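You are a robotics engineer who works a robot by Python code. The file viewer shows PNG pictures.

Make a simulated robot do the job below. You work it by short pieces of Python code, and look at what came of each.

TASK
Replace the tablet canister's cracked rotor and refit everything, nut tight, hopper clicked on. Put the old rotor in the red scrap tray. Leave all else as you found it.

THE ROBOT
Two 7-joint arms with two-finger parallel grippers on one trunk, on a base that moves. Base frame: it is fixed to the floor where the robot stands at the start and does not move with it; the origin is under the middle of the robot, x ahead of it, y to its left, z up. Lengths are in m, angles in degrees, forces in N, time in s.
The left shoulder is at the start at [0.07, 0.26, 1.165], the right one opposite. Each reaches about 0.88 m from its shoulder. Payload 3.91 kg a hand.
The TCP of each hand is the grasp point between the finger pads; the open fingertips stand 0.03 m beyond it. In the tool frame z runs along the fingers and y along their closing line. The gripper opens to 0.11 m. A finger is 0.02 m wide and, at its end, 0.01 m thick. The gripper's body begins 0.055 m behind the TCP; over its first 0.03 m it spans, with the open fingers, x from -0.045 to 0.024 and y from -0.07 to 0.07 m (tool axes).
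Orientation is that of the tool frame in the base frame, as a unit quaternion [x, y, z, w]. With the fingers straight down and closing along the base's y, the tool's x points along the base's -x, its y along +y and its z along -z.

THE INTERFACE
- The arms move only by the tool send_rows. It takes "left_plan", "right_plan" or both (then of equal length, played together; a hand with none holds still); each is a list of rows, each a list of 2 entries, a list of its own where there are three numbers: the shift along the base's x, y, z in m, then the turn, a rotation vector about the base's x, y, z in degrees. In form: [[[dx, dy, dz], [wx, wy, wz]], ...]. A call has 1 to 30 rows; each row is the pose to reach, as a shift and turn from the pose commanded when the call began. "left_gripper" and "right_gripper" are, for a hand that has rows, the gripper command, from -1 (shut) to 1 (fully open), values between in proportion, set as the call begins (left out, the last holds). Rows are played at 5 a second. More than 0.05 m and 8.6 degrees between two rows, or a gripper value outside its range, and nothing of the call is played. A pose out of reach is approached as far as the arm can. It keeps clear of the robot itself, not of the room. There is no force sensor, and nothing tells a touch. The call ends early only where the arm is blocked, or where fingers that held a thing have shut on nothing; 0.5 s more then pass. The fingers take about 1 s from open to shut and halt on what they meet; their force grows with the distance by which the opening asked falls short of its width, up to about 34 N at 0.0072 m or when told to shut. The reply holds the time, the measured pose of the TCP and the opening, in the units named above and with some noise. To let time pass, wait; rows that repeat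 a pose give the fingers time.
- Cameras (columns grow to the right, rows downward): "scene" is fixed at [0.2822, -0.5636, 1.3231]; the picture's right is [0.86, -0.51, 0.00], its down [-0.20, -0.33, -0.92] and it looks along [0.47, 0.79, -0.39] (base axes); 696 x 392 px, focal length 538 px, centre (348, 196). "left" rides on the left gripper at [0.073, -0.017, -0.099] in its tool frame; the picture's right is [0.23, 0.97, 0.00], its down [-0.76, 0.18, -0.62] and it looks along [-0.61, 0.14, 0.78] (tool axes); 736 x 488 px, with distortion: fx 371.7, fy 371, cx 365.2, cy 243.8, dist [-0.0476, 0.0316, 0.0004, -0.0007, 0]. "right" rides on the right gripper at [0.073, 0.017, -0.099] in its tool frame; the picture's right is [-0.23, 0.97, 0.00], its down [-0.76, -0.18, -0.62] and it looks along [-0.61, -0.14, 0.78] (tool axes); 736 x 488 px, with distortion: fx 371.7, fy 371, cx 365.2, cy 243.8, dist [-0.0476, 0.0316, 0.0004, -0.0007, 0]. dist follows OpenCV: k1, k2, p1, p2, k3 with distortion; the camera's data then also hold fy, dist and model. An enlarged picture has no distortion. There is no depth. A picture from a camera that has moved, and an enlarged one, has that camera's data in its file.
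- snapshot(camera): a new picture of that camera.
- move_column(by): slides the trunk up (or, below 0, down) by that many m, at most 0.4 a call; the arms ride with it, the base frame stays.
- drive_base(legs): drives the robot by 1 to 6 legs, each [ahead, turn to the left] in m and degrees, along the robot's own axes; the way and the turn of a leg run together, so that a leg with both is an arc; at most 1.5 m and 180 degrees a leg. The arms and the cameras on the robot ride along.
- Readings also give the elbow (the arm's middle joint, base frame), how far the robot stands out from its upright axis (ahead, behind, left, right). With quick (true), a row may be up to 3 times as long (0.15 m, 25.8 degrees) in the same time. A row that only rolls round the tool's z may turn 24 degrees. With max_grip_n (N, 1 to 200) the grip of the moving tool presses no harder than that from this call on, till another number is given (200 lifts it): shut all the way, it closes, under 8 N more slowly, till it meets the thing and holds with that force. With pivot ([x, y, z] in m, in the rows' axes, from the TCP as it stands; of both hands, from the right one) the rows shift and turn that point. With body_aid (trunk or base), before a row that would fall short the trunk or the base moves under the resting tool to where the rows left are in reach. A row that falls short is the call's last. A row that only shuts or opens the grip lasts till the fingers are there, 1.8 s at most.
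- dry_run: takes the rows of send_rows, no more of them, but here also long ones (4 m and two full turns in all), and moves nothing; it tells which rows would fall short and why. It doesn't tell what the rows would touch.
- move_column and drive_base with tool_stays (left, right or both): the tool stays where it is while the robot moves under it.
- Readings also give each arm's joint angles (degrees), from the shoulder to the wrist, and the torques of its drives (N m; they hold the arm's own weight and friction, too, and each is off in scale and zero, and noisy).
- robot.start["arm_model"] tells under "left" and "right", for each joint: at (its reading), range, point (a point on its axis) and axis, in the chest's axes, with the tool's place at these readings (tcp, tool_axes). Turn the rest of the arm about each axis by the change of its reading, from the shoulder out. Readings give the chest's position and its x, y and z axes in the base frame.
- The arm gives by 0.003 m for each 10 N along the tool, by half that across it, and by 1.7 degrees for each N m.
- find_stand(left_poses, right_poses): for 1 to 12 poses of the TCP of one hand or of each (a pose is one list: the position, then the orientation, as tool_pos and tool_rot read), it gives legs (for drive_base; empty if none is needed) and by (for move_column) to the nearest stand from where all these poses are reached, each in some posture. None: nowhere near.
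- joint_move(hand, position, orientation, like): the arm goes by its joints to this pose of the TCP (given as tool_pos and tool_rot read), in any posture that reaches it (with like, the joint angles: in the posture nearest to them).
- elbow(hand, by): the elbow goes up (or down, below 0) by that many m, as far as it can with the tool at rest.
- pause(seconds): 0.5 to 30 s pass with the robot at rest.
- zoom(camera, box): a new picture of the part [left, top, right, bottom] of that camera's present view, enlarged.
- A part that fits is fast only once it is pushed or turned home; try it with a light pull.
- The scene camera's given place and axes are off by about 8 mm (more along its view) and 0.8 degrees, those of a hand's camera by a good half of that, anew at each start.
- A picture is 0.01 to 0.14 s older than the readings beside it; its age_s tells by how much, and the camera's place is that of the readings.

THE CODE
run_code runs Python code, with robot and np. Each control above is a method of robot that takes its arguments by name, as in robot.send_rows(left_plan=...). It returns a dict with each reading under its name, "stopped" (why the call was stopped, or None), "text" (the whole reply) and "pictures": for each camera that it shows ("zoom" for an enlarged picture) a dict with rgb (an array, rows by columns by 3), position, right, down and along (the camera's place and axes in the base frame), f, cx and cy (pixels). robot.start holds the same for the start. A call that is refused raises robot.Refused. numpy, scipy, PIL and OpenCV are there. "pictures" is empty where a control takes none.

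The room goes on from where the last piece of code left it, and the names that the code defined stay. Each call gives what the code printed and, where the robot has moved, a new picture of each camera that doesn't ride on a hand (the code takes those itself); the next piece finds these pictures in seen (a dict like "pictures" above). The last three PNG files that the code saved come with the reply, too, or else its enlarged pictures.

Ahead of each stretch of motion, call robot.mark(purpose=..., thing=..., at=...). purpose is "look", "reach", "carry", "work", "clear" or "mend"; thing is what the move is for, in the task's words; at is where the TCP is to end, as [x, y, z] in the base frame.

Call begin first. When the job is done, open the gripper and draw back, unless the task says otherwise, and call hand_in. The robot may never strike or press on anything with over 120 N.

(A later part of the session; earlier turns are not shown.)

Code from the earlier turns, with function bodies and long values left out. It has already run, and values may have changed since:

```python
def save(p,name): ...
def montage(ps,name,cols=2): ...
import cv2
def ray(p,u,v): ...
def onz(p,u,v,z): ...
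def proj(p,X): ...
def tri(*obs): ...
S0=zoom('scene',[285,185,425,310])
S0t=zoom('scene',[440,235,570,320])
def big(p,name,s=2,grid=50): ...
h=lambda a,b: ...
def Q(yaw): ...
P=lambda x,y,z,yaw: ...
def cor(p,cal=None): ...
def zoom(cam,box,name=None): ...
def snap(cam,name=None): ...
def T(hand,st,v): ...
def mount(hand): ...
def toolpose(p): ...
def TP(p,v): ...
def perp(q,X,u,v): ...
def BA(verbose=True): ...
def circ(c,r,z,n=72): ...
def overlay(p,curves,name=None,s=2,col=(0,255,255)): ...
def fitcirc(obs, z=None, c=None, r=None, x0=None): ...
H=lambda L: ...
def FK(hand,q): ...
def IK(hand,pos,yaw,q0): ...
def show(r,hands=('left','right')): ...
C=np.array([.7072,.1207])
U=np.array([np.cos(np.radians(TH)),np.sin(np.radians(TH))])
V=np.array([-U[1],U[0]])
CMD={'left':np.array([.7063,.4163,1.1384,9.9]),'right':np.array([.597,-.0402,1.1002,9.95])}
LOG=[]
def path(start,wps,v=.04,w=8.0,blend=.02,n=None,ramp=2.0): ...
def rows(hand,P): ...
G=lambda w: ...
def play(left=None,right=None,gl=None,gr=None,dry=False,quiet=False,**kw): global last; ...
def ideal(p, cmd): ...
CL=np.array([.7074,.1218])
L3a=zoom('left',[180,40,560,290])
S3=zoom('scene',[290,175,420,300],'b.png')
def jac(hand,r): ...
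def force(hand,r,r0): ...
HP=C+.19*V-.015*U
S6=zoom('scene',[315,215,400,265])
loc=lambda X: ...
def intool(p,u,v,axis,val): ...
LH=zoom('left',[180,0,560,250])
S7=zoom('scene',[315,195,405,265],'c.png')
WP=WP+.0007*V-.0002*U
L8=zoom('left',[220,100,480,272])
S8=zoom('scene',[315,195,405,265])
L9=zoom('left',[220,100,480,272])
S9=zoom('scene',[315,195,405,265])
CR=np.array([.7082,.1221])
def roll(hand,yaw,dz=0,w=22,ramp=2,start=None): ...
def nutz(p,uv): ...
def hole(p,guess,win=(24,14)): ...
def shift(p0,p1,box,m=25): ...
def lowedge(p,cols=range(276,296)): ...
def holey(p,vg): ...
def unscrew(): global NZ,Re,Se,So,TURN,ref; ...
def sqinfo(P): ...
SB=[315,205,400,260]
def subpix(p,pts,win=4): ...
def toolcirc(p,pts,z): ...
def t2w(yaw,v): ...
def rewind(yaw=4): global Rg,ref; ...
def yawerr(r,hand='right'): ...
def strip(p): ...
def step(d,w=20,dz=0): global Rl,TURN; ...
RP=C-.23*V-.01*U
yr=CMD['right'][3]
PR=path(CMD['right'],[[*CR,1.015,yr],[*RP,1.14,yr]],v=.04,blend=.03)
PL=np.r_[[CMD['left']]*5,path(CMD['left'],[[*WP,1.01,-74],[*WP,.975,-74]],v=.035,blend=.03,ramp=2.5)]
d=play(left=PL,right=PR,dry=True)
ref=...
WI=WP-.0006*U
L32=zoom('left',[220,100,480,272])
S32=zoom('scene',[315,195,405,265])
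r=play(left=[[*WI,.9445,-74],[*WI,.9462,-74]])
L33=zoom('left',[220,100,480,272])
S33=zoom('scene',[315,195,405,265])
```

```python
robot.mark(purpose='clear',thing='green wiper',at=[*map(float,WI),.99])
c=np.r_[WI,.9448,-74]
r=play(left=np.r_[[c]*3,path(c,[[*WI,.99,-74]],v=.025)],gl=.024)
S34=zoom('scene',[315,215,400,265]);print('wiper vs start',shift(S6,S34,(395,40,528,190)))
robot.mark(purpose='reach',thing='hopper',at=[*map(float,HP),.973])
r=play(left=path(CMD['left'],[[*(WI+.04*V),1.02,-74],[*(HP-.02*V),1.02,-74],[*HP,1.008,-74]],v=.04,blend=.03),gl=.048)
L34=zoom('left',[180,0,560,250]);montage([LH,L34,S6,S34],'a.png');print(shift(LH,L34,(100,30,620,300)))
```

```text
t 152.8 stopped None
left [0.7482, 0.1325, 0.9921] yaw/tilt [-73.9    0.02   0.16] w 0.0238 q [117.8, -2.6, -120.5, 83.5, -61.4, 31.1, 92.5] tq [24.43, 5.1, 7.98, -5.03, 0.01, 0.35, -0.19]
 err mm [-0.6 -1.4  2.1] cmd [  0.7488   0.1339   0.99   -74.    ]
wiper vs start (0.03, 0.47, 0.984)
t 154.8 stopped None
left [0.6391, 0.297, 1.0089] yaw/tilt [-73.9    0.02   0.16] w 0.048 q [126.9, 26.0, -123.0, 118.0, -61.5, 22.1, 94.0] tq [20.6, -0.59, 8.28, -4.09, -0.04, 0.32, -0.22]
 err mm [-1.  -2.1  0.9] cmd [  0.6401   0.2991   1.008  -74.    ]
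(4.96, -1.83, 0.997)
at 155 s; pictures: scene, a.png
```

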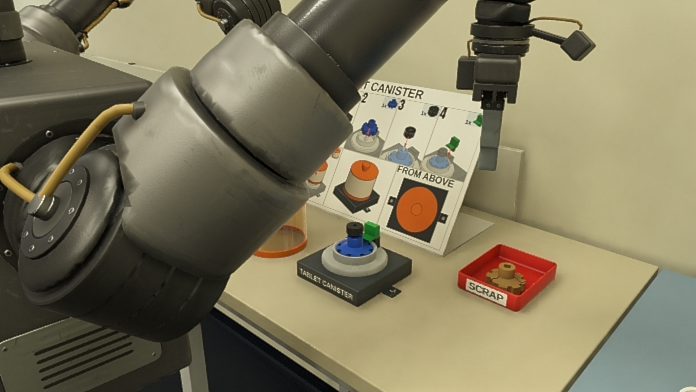

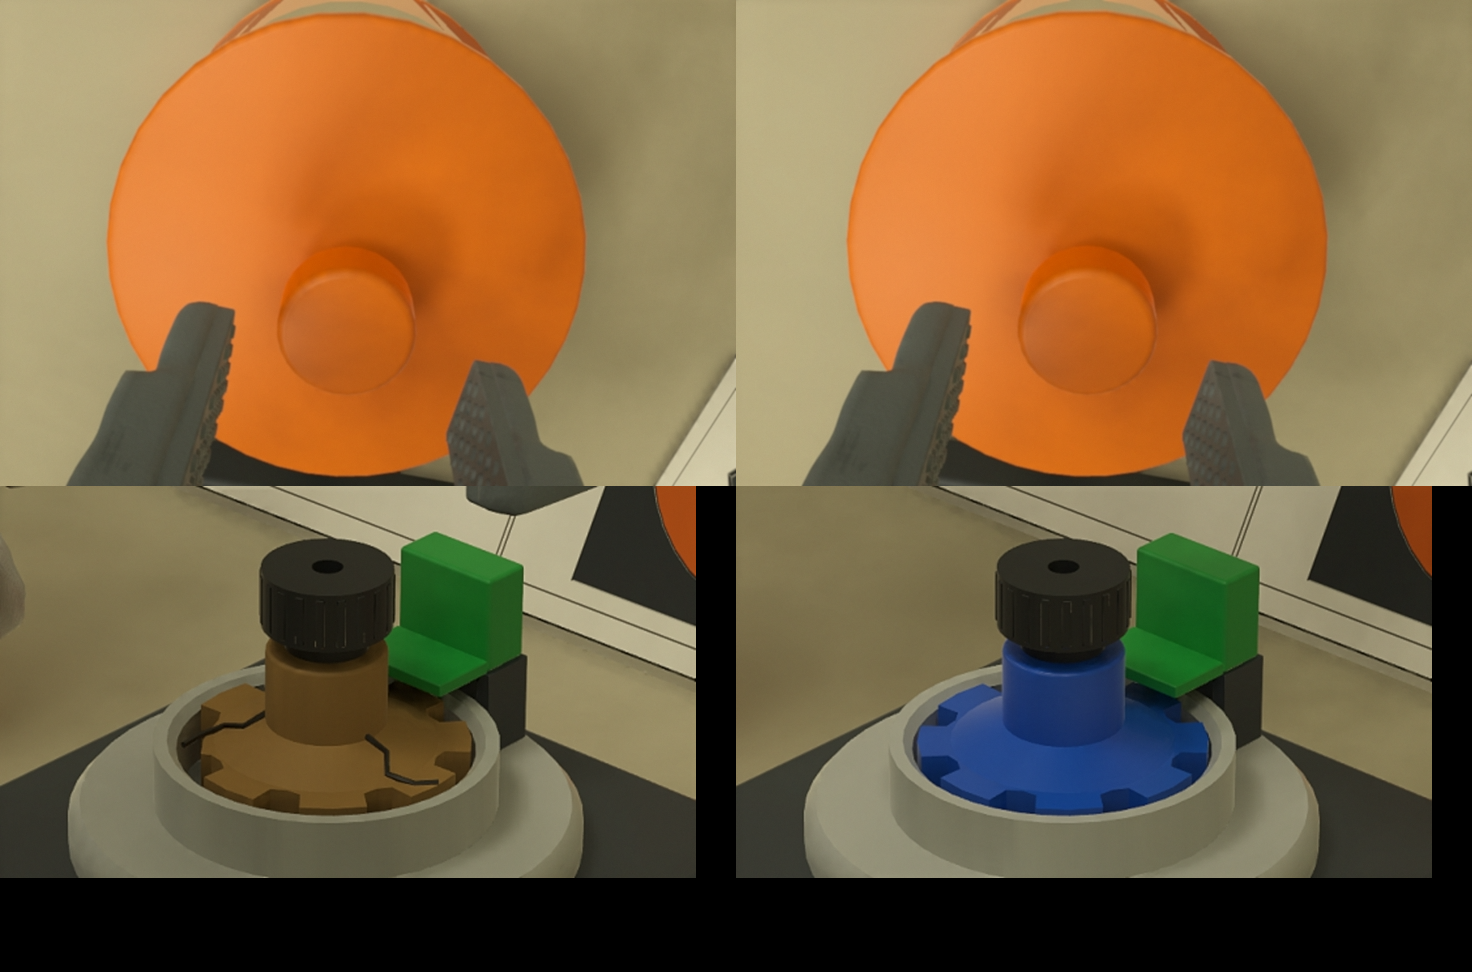

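```python
def gm(p):
    a=p['rgb'].astype(float);g=(a[...,1]-a[...,0])/(a[...,1]+a[...,0]+a[...,2]+5)-np.clip((a[...,2]-a[...,1])/(a.sum(2)+5),0,None)*2
    return {'rgb':np.clip(g,0,.3)*800}
for nm,b in (('top',(398,40,470,75)),('right top',(480,60,530,110)),('lip',(415,185,470,215)),('bottom right',(485,150,530,192))): print(nm,shift(gm(S6),gm(S34),b,6),shift(S6,S34,b,6))
print('socket',shift(S6,S34,(500,200,540,270),6),'nut',shift(S6,S34,(255,45,398,140),6))
print('gripped vs before grip',shift(S7,S8,(432,160,465,235),6),shift(S7,S8,(380,240,425,266),6))
montage([cv2.resize(np.clip(S_['rgb'][30:270,360:560]*1.6,0,255).astype('uint8'),None,fx=3.5,fy=3.5,interpolation=cv2.INTER_CUBIC) for S_ in (S6,S34)],'a.png')
```

```text
top (-0.07, 0.97, 0.999) (0.34, 0.62, 0.983)
right top (0.04, 1.13, 0.998) (-0.09, 0.68, 0.99)
lip (-0.9, 1.83, 0.985) (-0.09, 0.93, 0.942)
bottom right (0.11, 0.88, 0.998) (0.21, 0.59, 0.971)
socket (0.14, -0.24, 0.982) nut (-0.03, -0.01, 0.99)
gripped vs before grip (-0.97, -0.21, 0.388) (-0.78, 0.1, 0.917)
at 155 s; pictures: a.png
```

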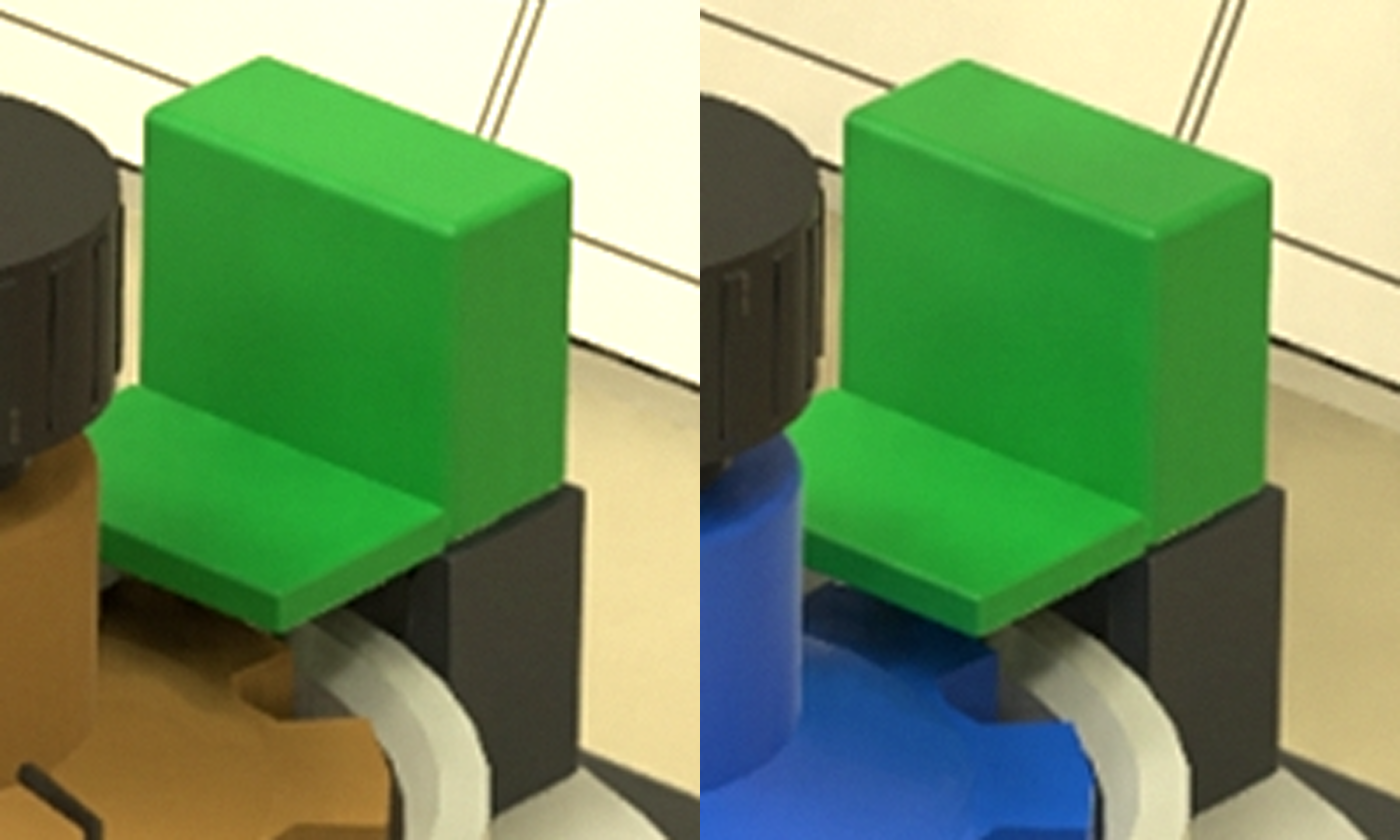

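```python
HG=HP+.0008*U
r=play(left=path(CMD['left'],[[*HG,.9728,-74]],v=.02))
r=play(left=[CMD['left']],gl=0)
L35=zoom('left',[180,40,560,290])
print('grip vs first',shift(L3a,L35,(280,225,420,420),12))
if .029<r['left_width']<.033:
    robot.mark(purpose='carry',thing='hopper',at=[*map(float,CL),1.028])
    P1=path(CMD['left'],[[*HG,1.1,-74],[*CL,1.108,-74],[*CL,1.064,-74]],v=.03,blend=.022,ramp=3)
    r=play(left=P1)
    S36=zoom('scene',[290,175,420,300]);L36=zoom('left',[180,0,560,290]);R36=snap('right')
    overlay(S36,[circ(C,.0597,.88+.061)],'b.png');montage([L3a,L35,L36,R36],'a.png')
```

```text
t 156.1 stopped None
left [0.6416, 0.2997, 0.9745] yaw/tilt [-73.9    0.09   0.07] w 0.048 q [122.4, 25.7, -123.9, 118.1, -60.5, 17.2, 94.2] tq [20.94, -0.08, 8.41, -3.54, 0.13, 0.16, -0.2]
 err mm [0.7 0.4 1.7] cmd [  0.6409   0.2993   0.9728 -74.    ]
t 157.0 stopped None
left [0.6418, 0.2997, 0.9741] yaw/tilt [-73.9    0.02   0.16] w 0.0308 q [122.3, 25.7, -123.9, 118.1, -60.5, 17.1, 94.2] tq [21.67, 0.32, 8.46, -3.43, 0.09, 0.13, -0.17]
 err mm [0.9 0.4 1.3] cmd [  0.6409   0.2993   0.9728 -74.    ]
grip vs first (0.58, -1.87, 0.826)
t 160.7 stopped None
left [0.7062, 0.1209, 1.0653] yaw/tilt [-73.9    0.09   0.07] w 0.0308 q [127.3, -0.7, -115.7, 91.4, -63.0, 36.8, 98.4] tq [22.66, 6.88, 7.77, -5.18, 0.15, 0.21, -0.12]
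 err mm [-1.2 -0.9  1.3] cmd [  0.7074   0.1218   1.064  -74.    ]
at 161 s; pictures: scene, b.png, a.png
```

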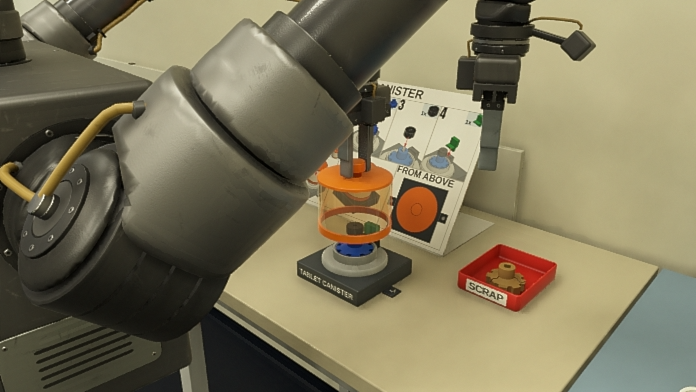

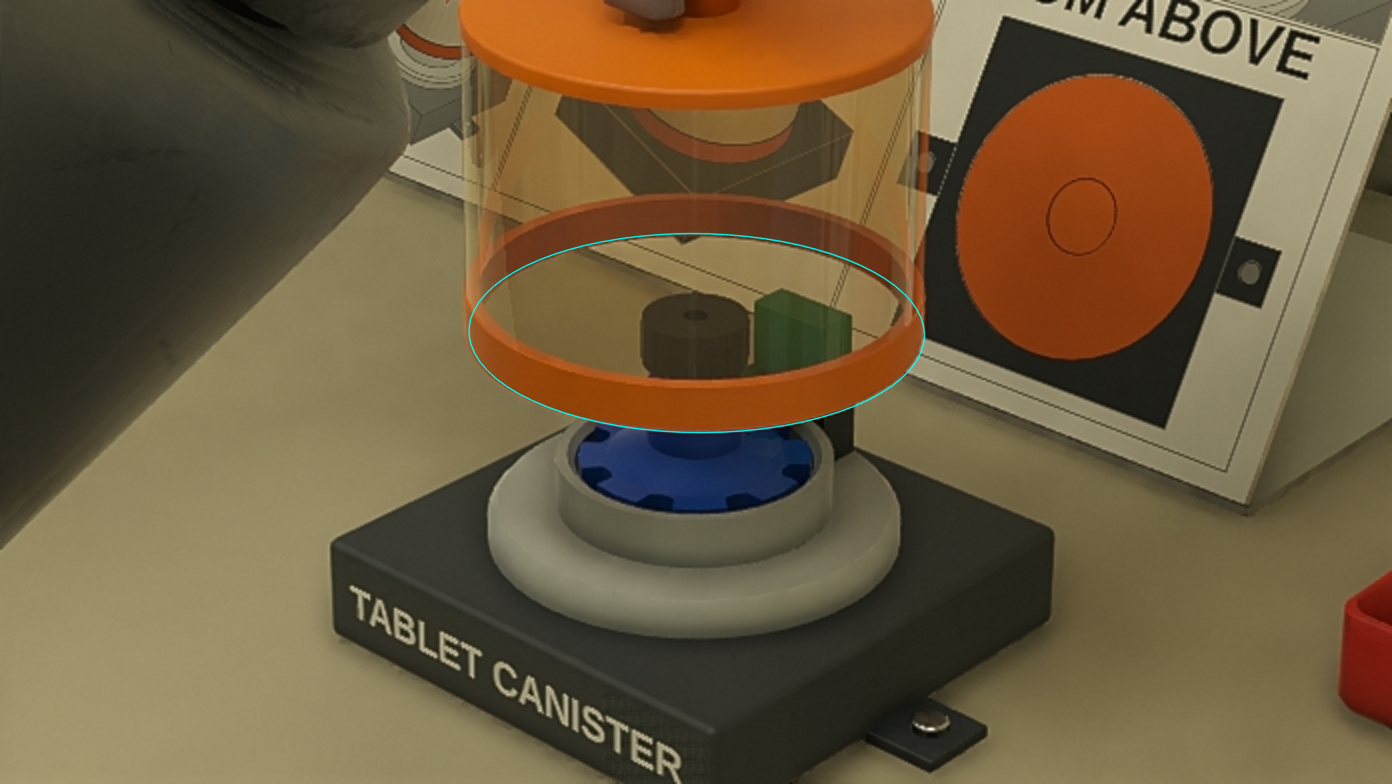

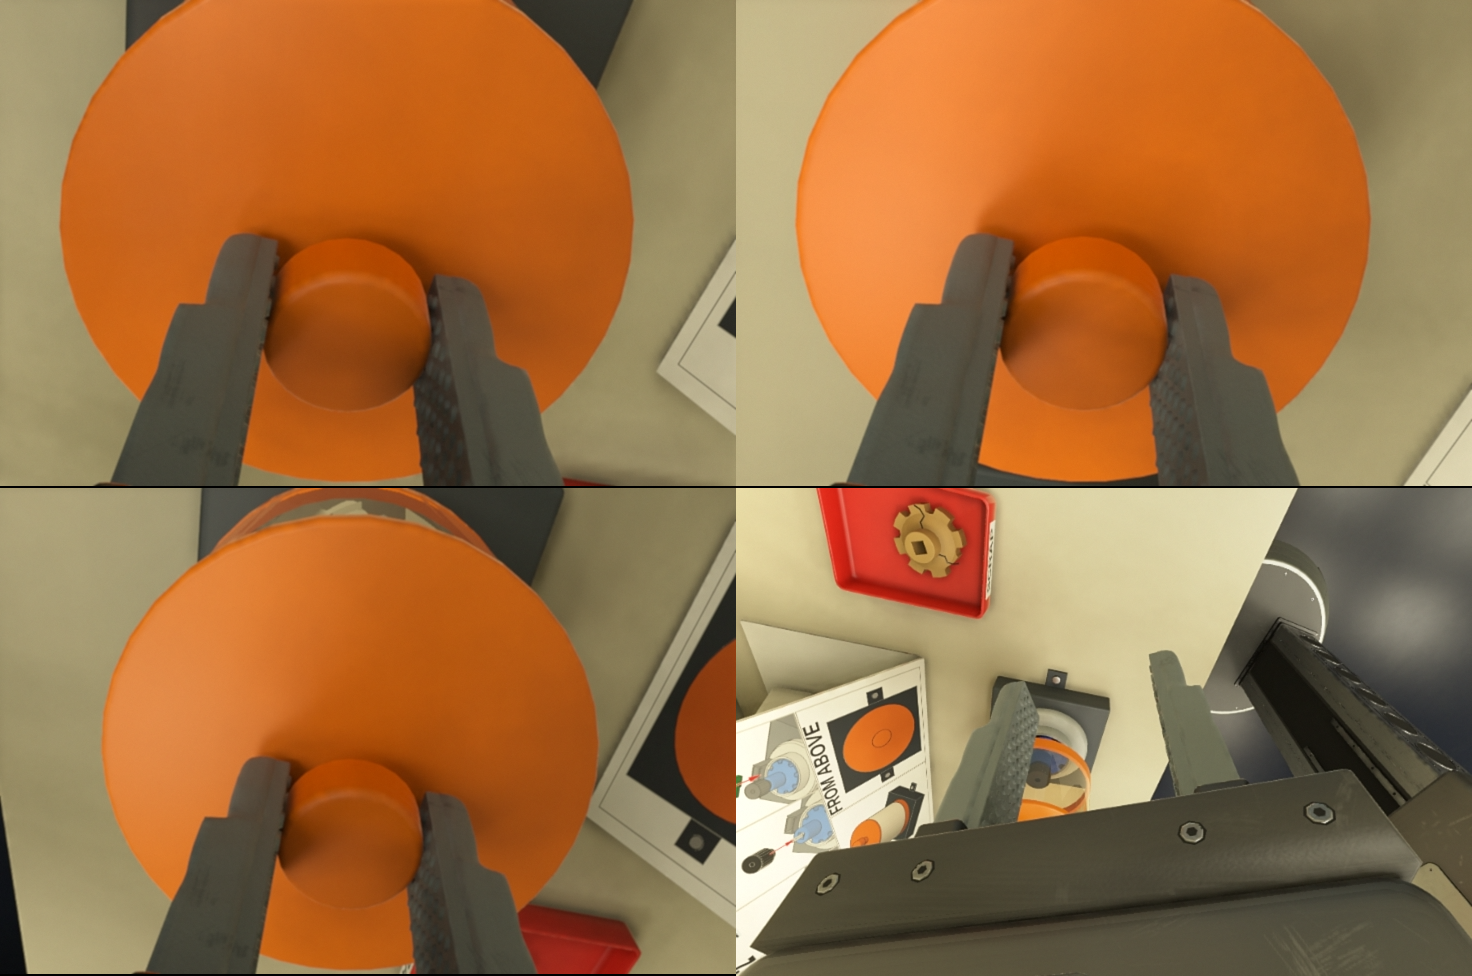

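```python
robot.mark(purpose='work',thing='hopper',at=[*map(float,CL),.999])
ref=[l[1] for l in LOG if abs(l[0]['left'][2]-1.003)<1e-6][0]
CL2=CL-.0002*V
P1=[[*CL2,z,-74] for z in (1.059,1.048,1.035,1.024,1.016,1.011,1.007,1.004,1.001,.999)]
r=play(left=P1);print(force('left',r,ref))
S37=zoom('scene',[290,175,420,300]);L37=zoom('left',[180,40,560,290])
montage([L3a,L37,S3,S37],'a.png');print('ring',shift(S3,S37,(290,290,410,328),12),'lid',shift(S3,S37,(250,140,400,172),12),'grip',shift(L35,L37,(280,225,420,420),12))
```

```text
t 163.0 stopped None
left [0.707, 0.1205, 1.0045] yaw/tilt [-73.9    0.02   0.16] w 0.0308 q [120.5, -0.8, -116.7, 93.6, -61.2, 28.8, 100.6] tq [19.32, 4.82, 7.14, -3.32, 0.31, 0.0, -0.07]
 err mm [-0.5 -1.1  5.5] cmd [  0.7075   0.1216   0.999  -74.    ]
[-0.9 -1.8 -7.3]
ring (0.02, 0.08, 0.996) lid (-0.27, 0.1, 0.972) grip (0.09, 0.27, 0.943)
at 163 s; pictures: scene, a.png
```

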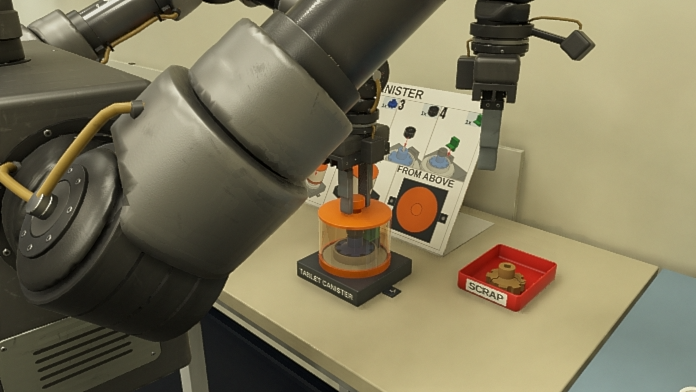

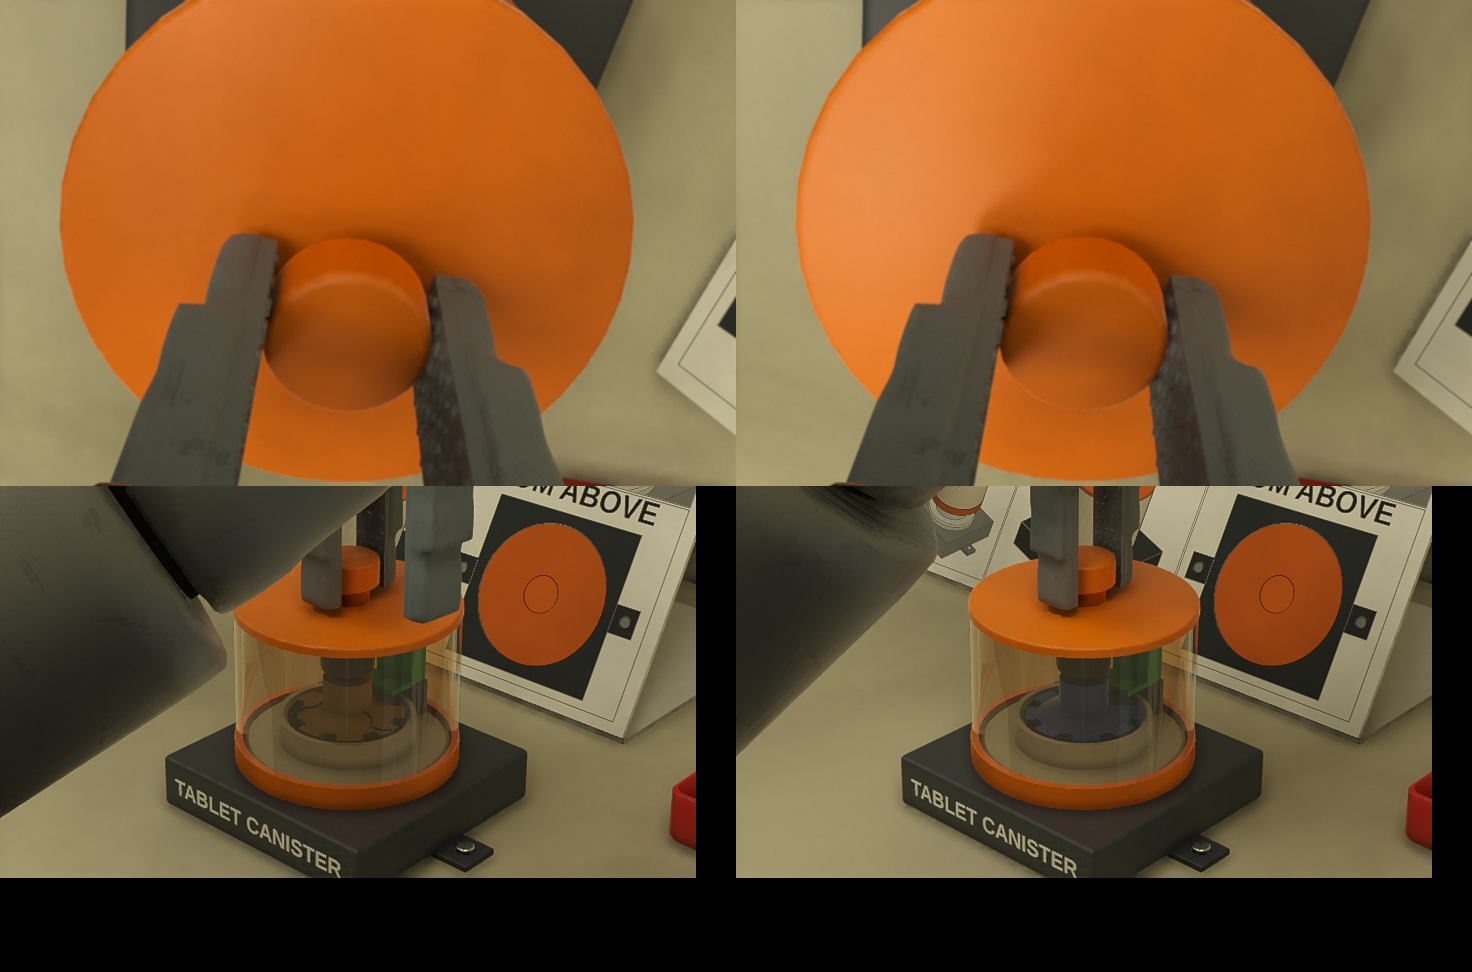

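```python
robot.mark(purpose='work',thing='hopper',at=[*map(float,CL2),1.0053])
r=play(left=[[*CL2,z,-74] for z in (1.002,1.004,1.0053)]);print(force('left',r,ref))
S38=zoom('scene',[290,175,420,300]);L38=zoom('left',[180,40,560,290])
montage([S37,S38],'a.png');print('ring',shift(S3,S38,(290,290,410,328),12),'lid',shift(S37,S38,(250,140,440,172),12),'grip',shift(L37,L38,(280,225,420,420),12))
```

```text
t 163.8 stopped None
left [0.707, 0.1205, 1.0045] yaw/tilt [-73.9    0.02   0.16] w 0.0308 q [121.2, -1.0, -117.5, 94.0, -60.0, 29.3, 101.2] tq [26.75, 7.47, 9.65, -5.98, 0.05, -0.21, -0.08]
 err mm [-0.5 -1.1 -0.8] cmd [  0.7075   0.1216   1.0053 -74.    ]
[ 0.2 -0.2  9. ]
ring (0.12, 0.05, 0.995) lid (-0.0, -0.04, 0.999) grip (-0.01, -0.02, 0.996)
at 164 s; pictures: scene, a.png
```

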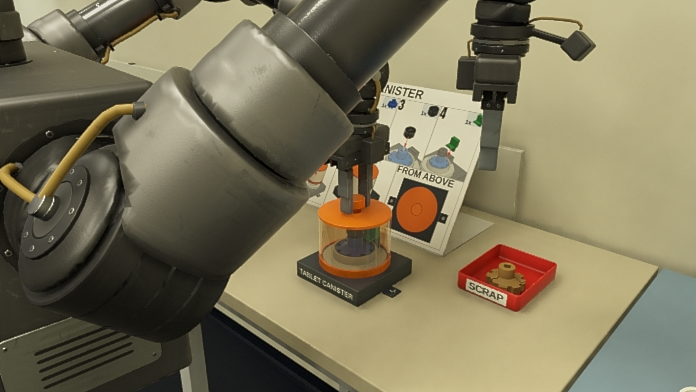

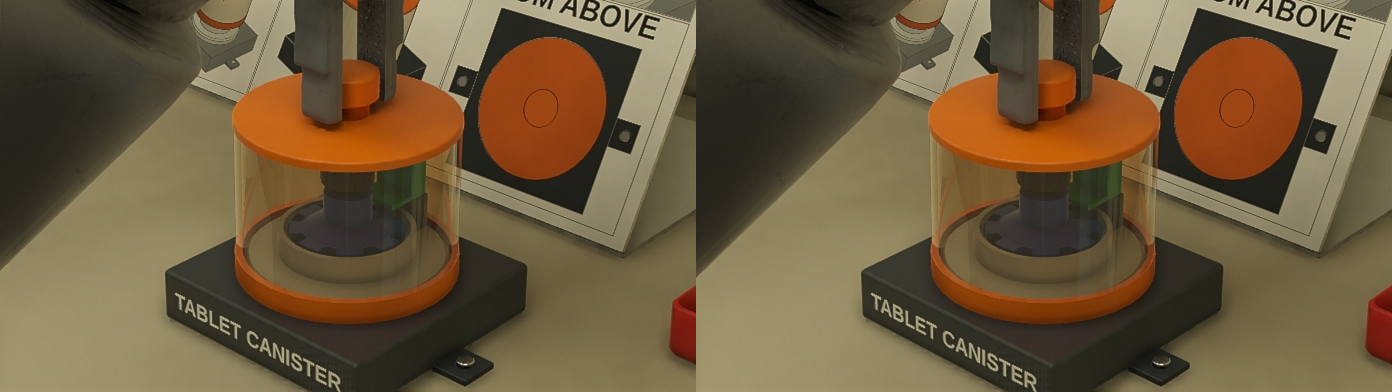

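```python
EP=C+.16*V-.05*U
robot.mark(purpose='clear',thing='hopper',at=[*map(float,EP),1.13])
c=np.r_[CL2,1.0035,-74]
r=play(left=np.r_[[c]*3,path(c,[[*CL2,1.06,-74],[*EP,1.13,-74]],v=.035,blend=.03)],gl=.09)
S39=zoom('scene',[285,185,425,310]);S39t=zoom('scene',[440,235,570,320])
montage([S0,S39,S0t,S39t],'a.png')
print('ring',shift(S0,S39,(290,260,410,298),12),'lid',shift(S0,S39,(230,25,470,145),12),'card',shift(S0,S39,(480,20,640,225),12),'tray',shift(S0t,S39t,(125,200,420,360),12))
```

```text
t 166.6 stopped None
left [0.6133, 0.26, 1.1312] yaw/tilt [-73.9   0.   -0. ] w 0.0904 q [139.7, 23.7, -113.7, 116.5, -67.8, 39.3, 97.1] tq [18.67, 0.47, 7.53, -5.42, 0.0, 0.33, -0.22]
 err mm [-1.5 -0.6  1.2] cmd [  0.6148   0.2606   1.13   -74.    ]
ring (0.04, -0.01, 0.998) lid (0.0, 0.01, 0.994) card (0.0, 0.0, 0.997) tray (-0.02, 0.03, 0.919)
at 167 s; pictures: scene, a.png
```

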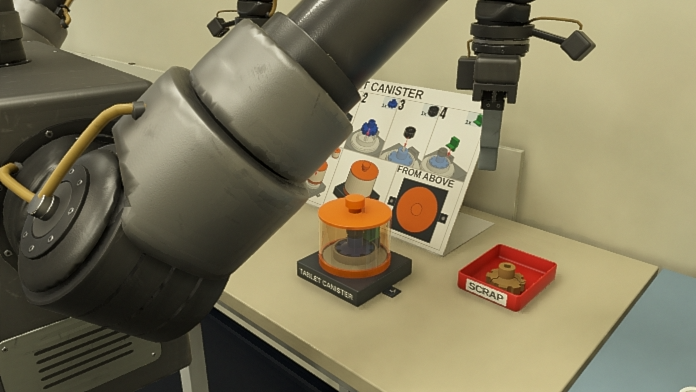

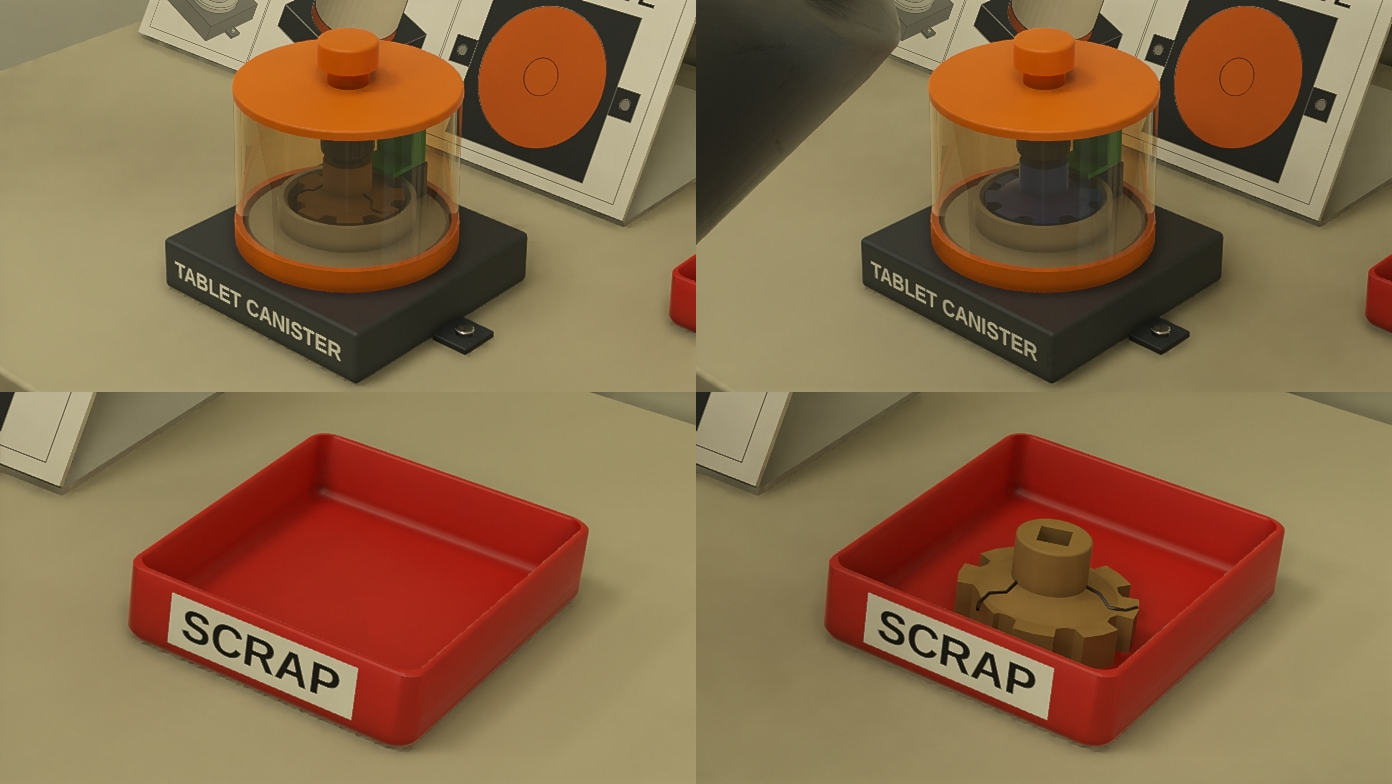

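Request:
hand_in()

```text
Handed in.
```

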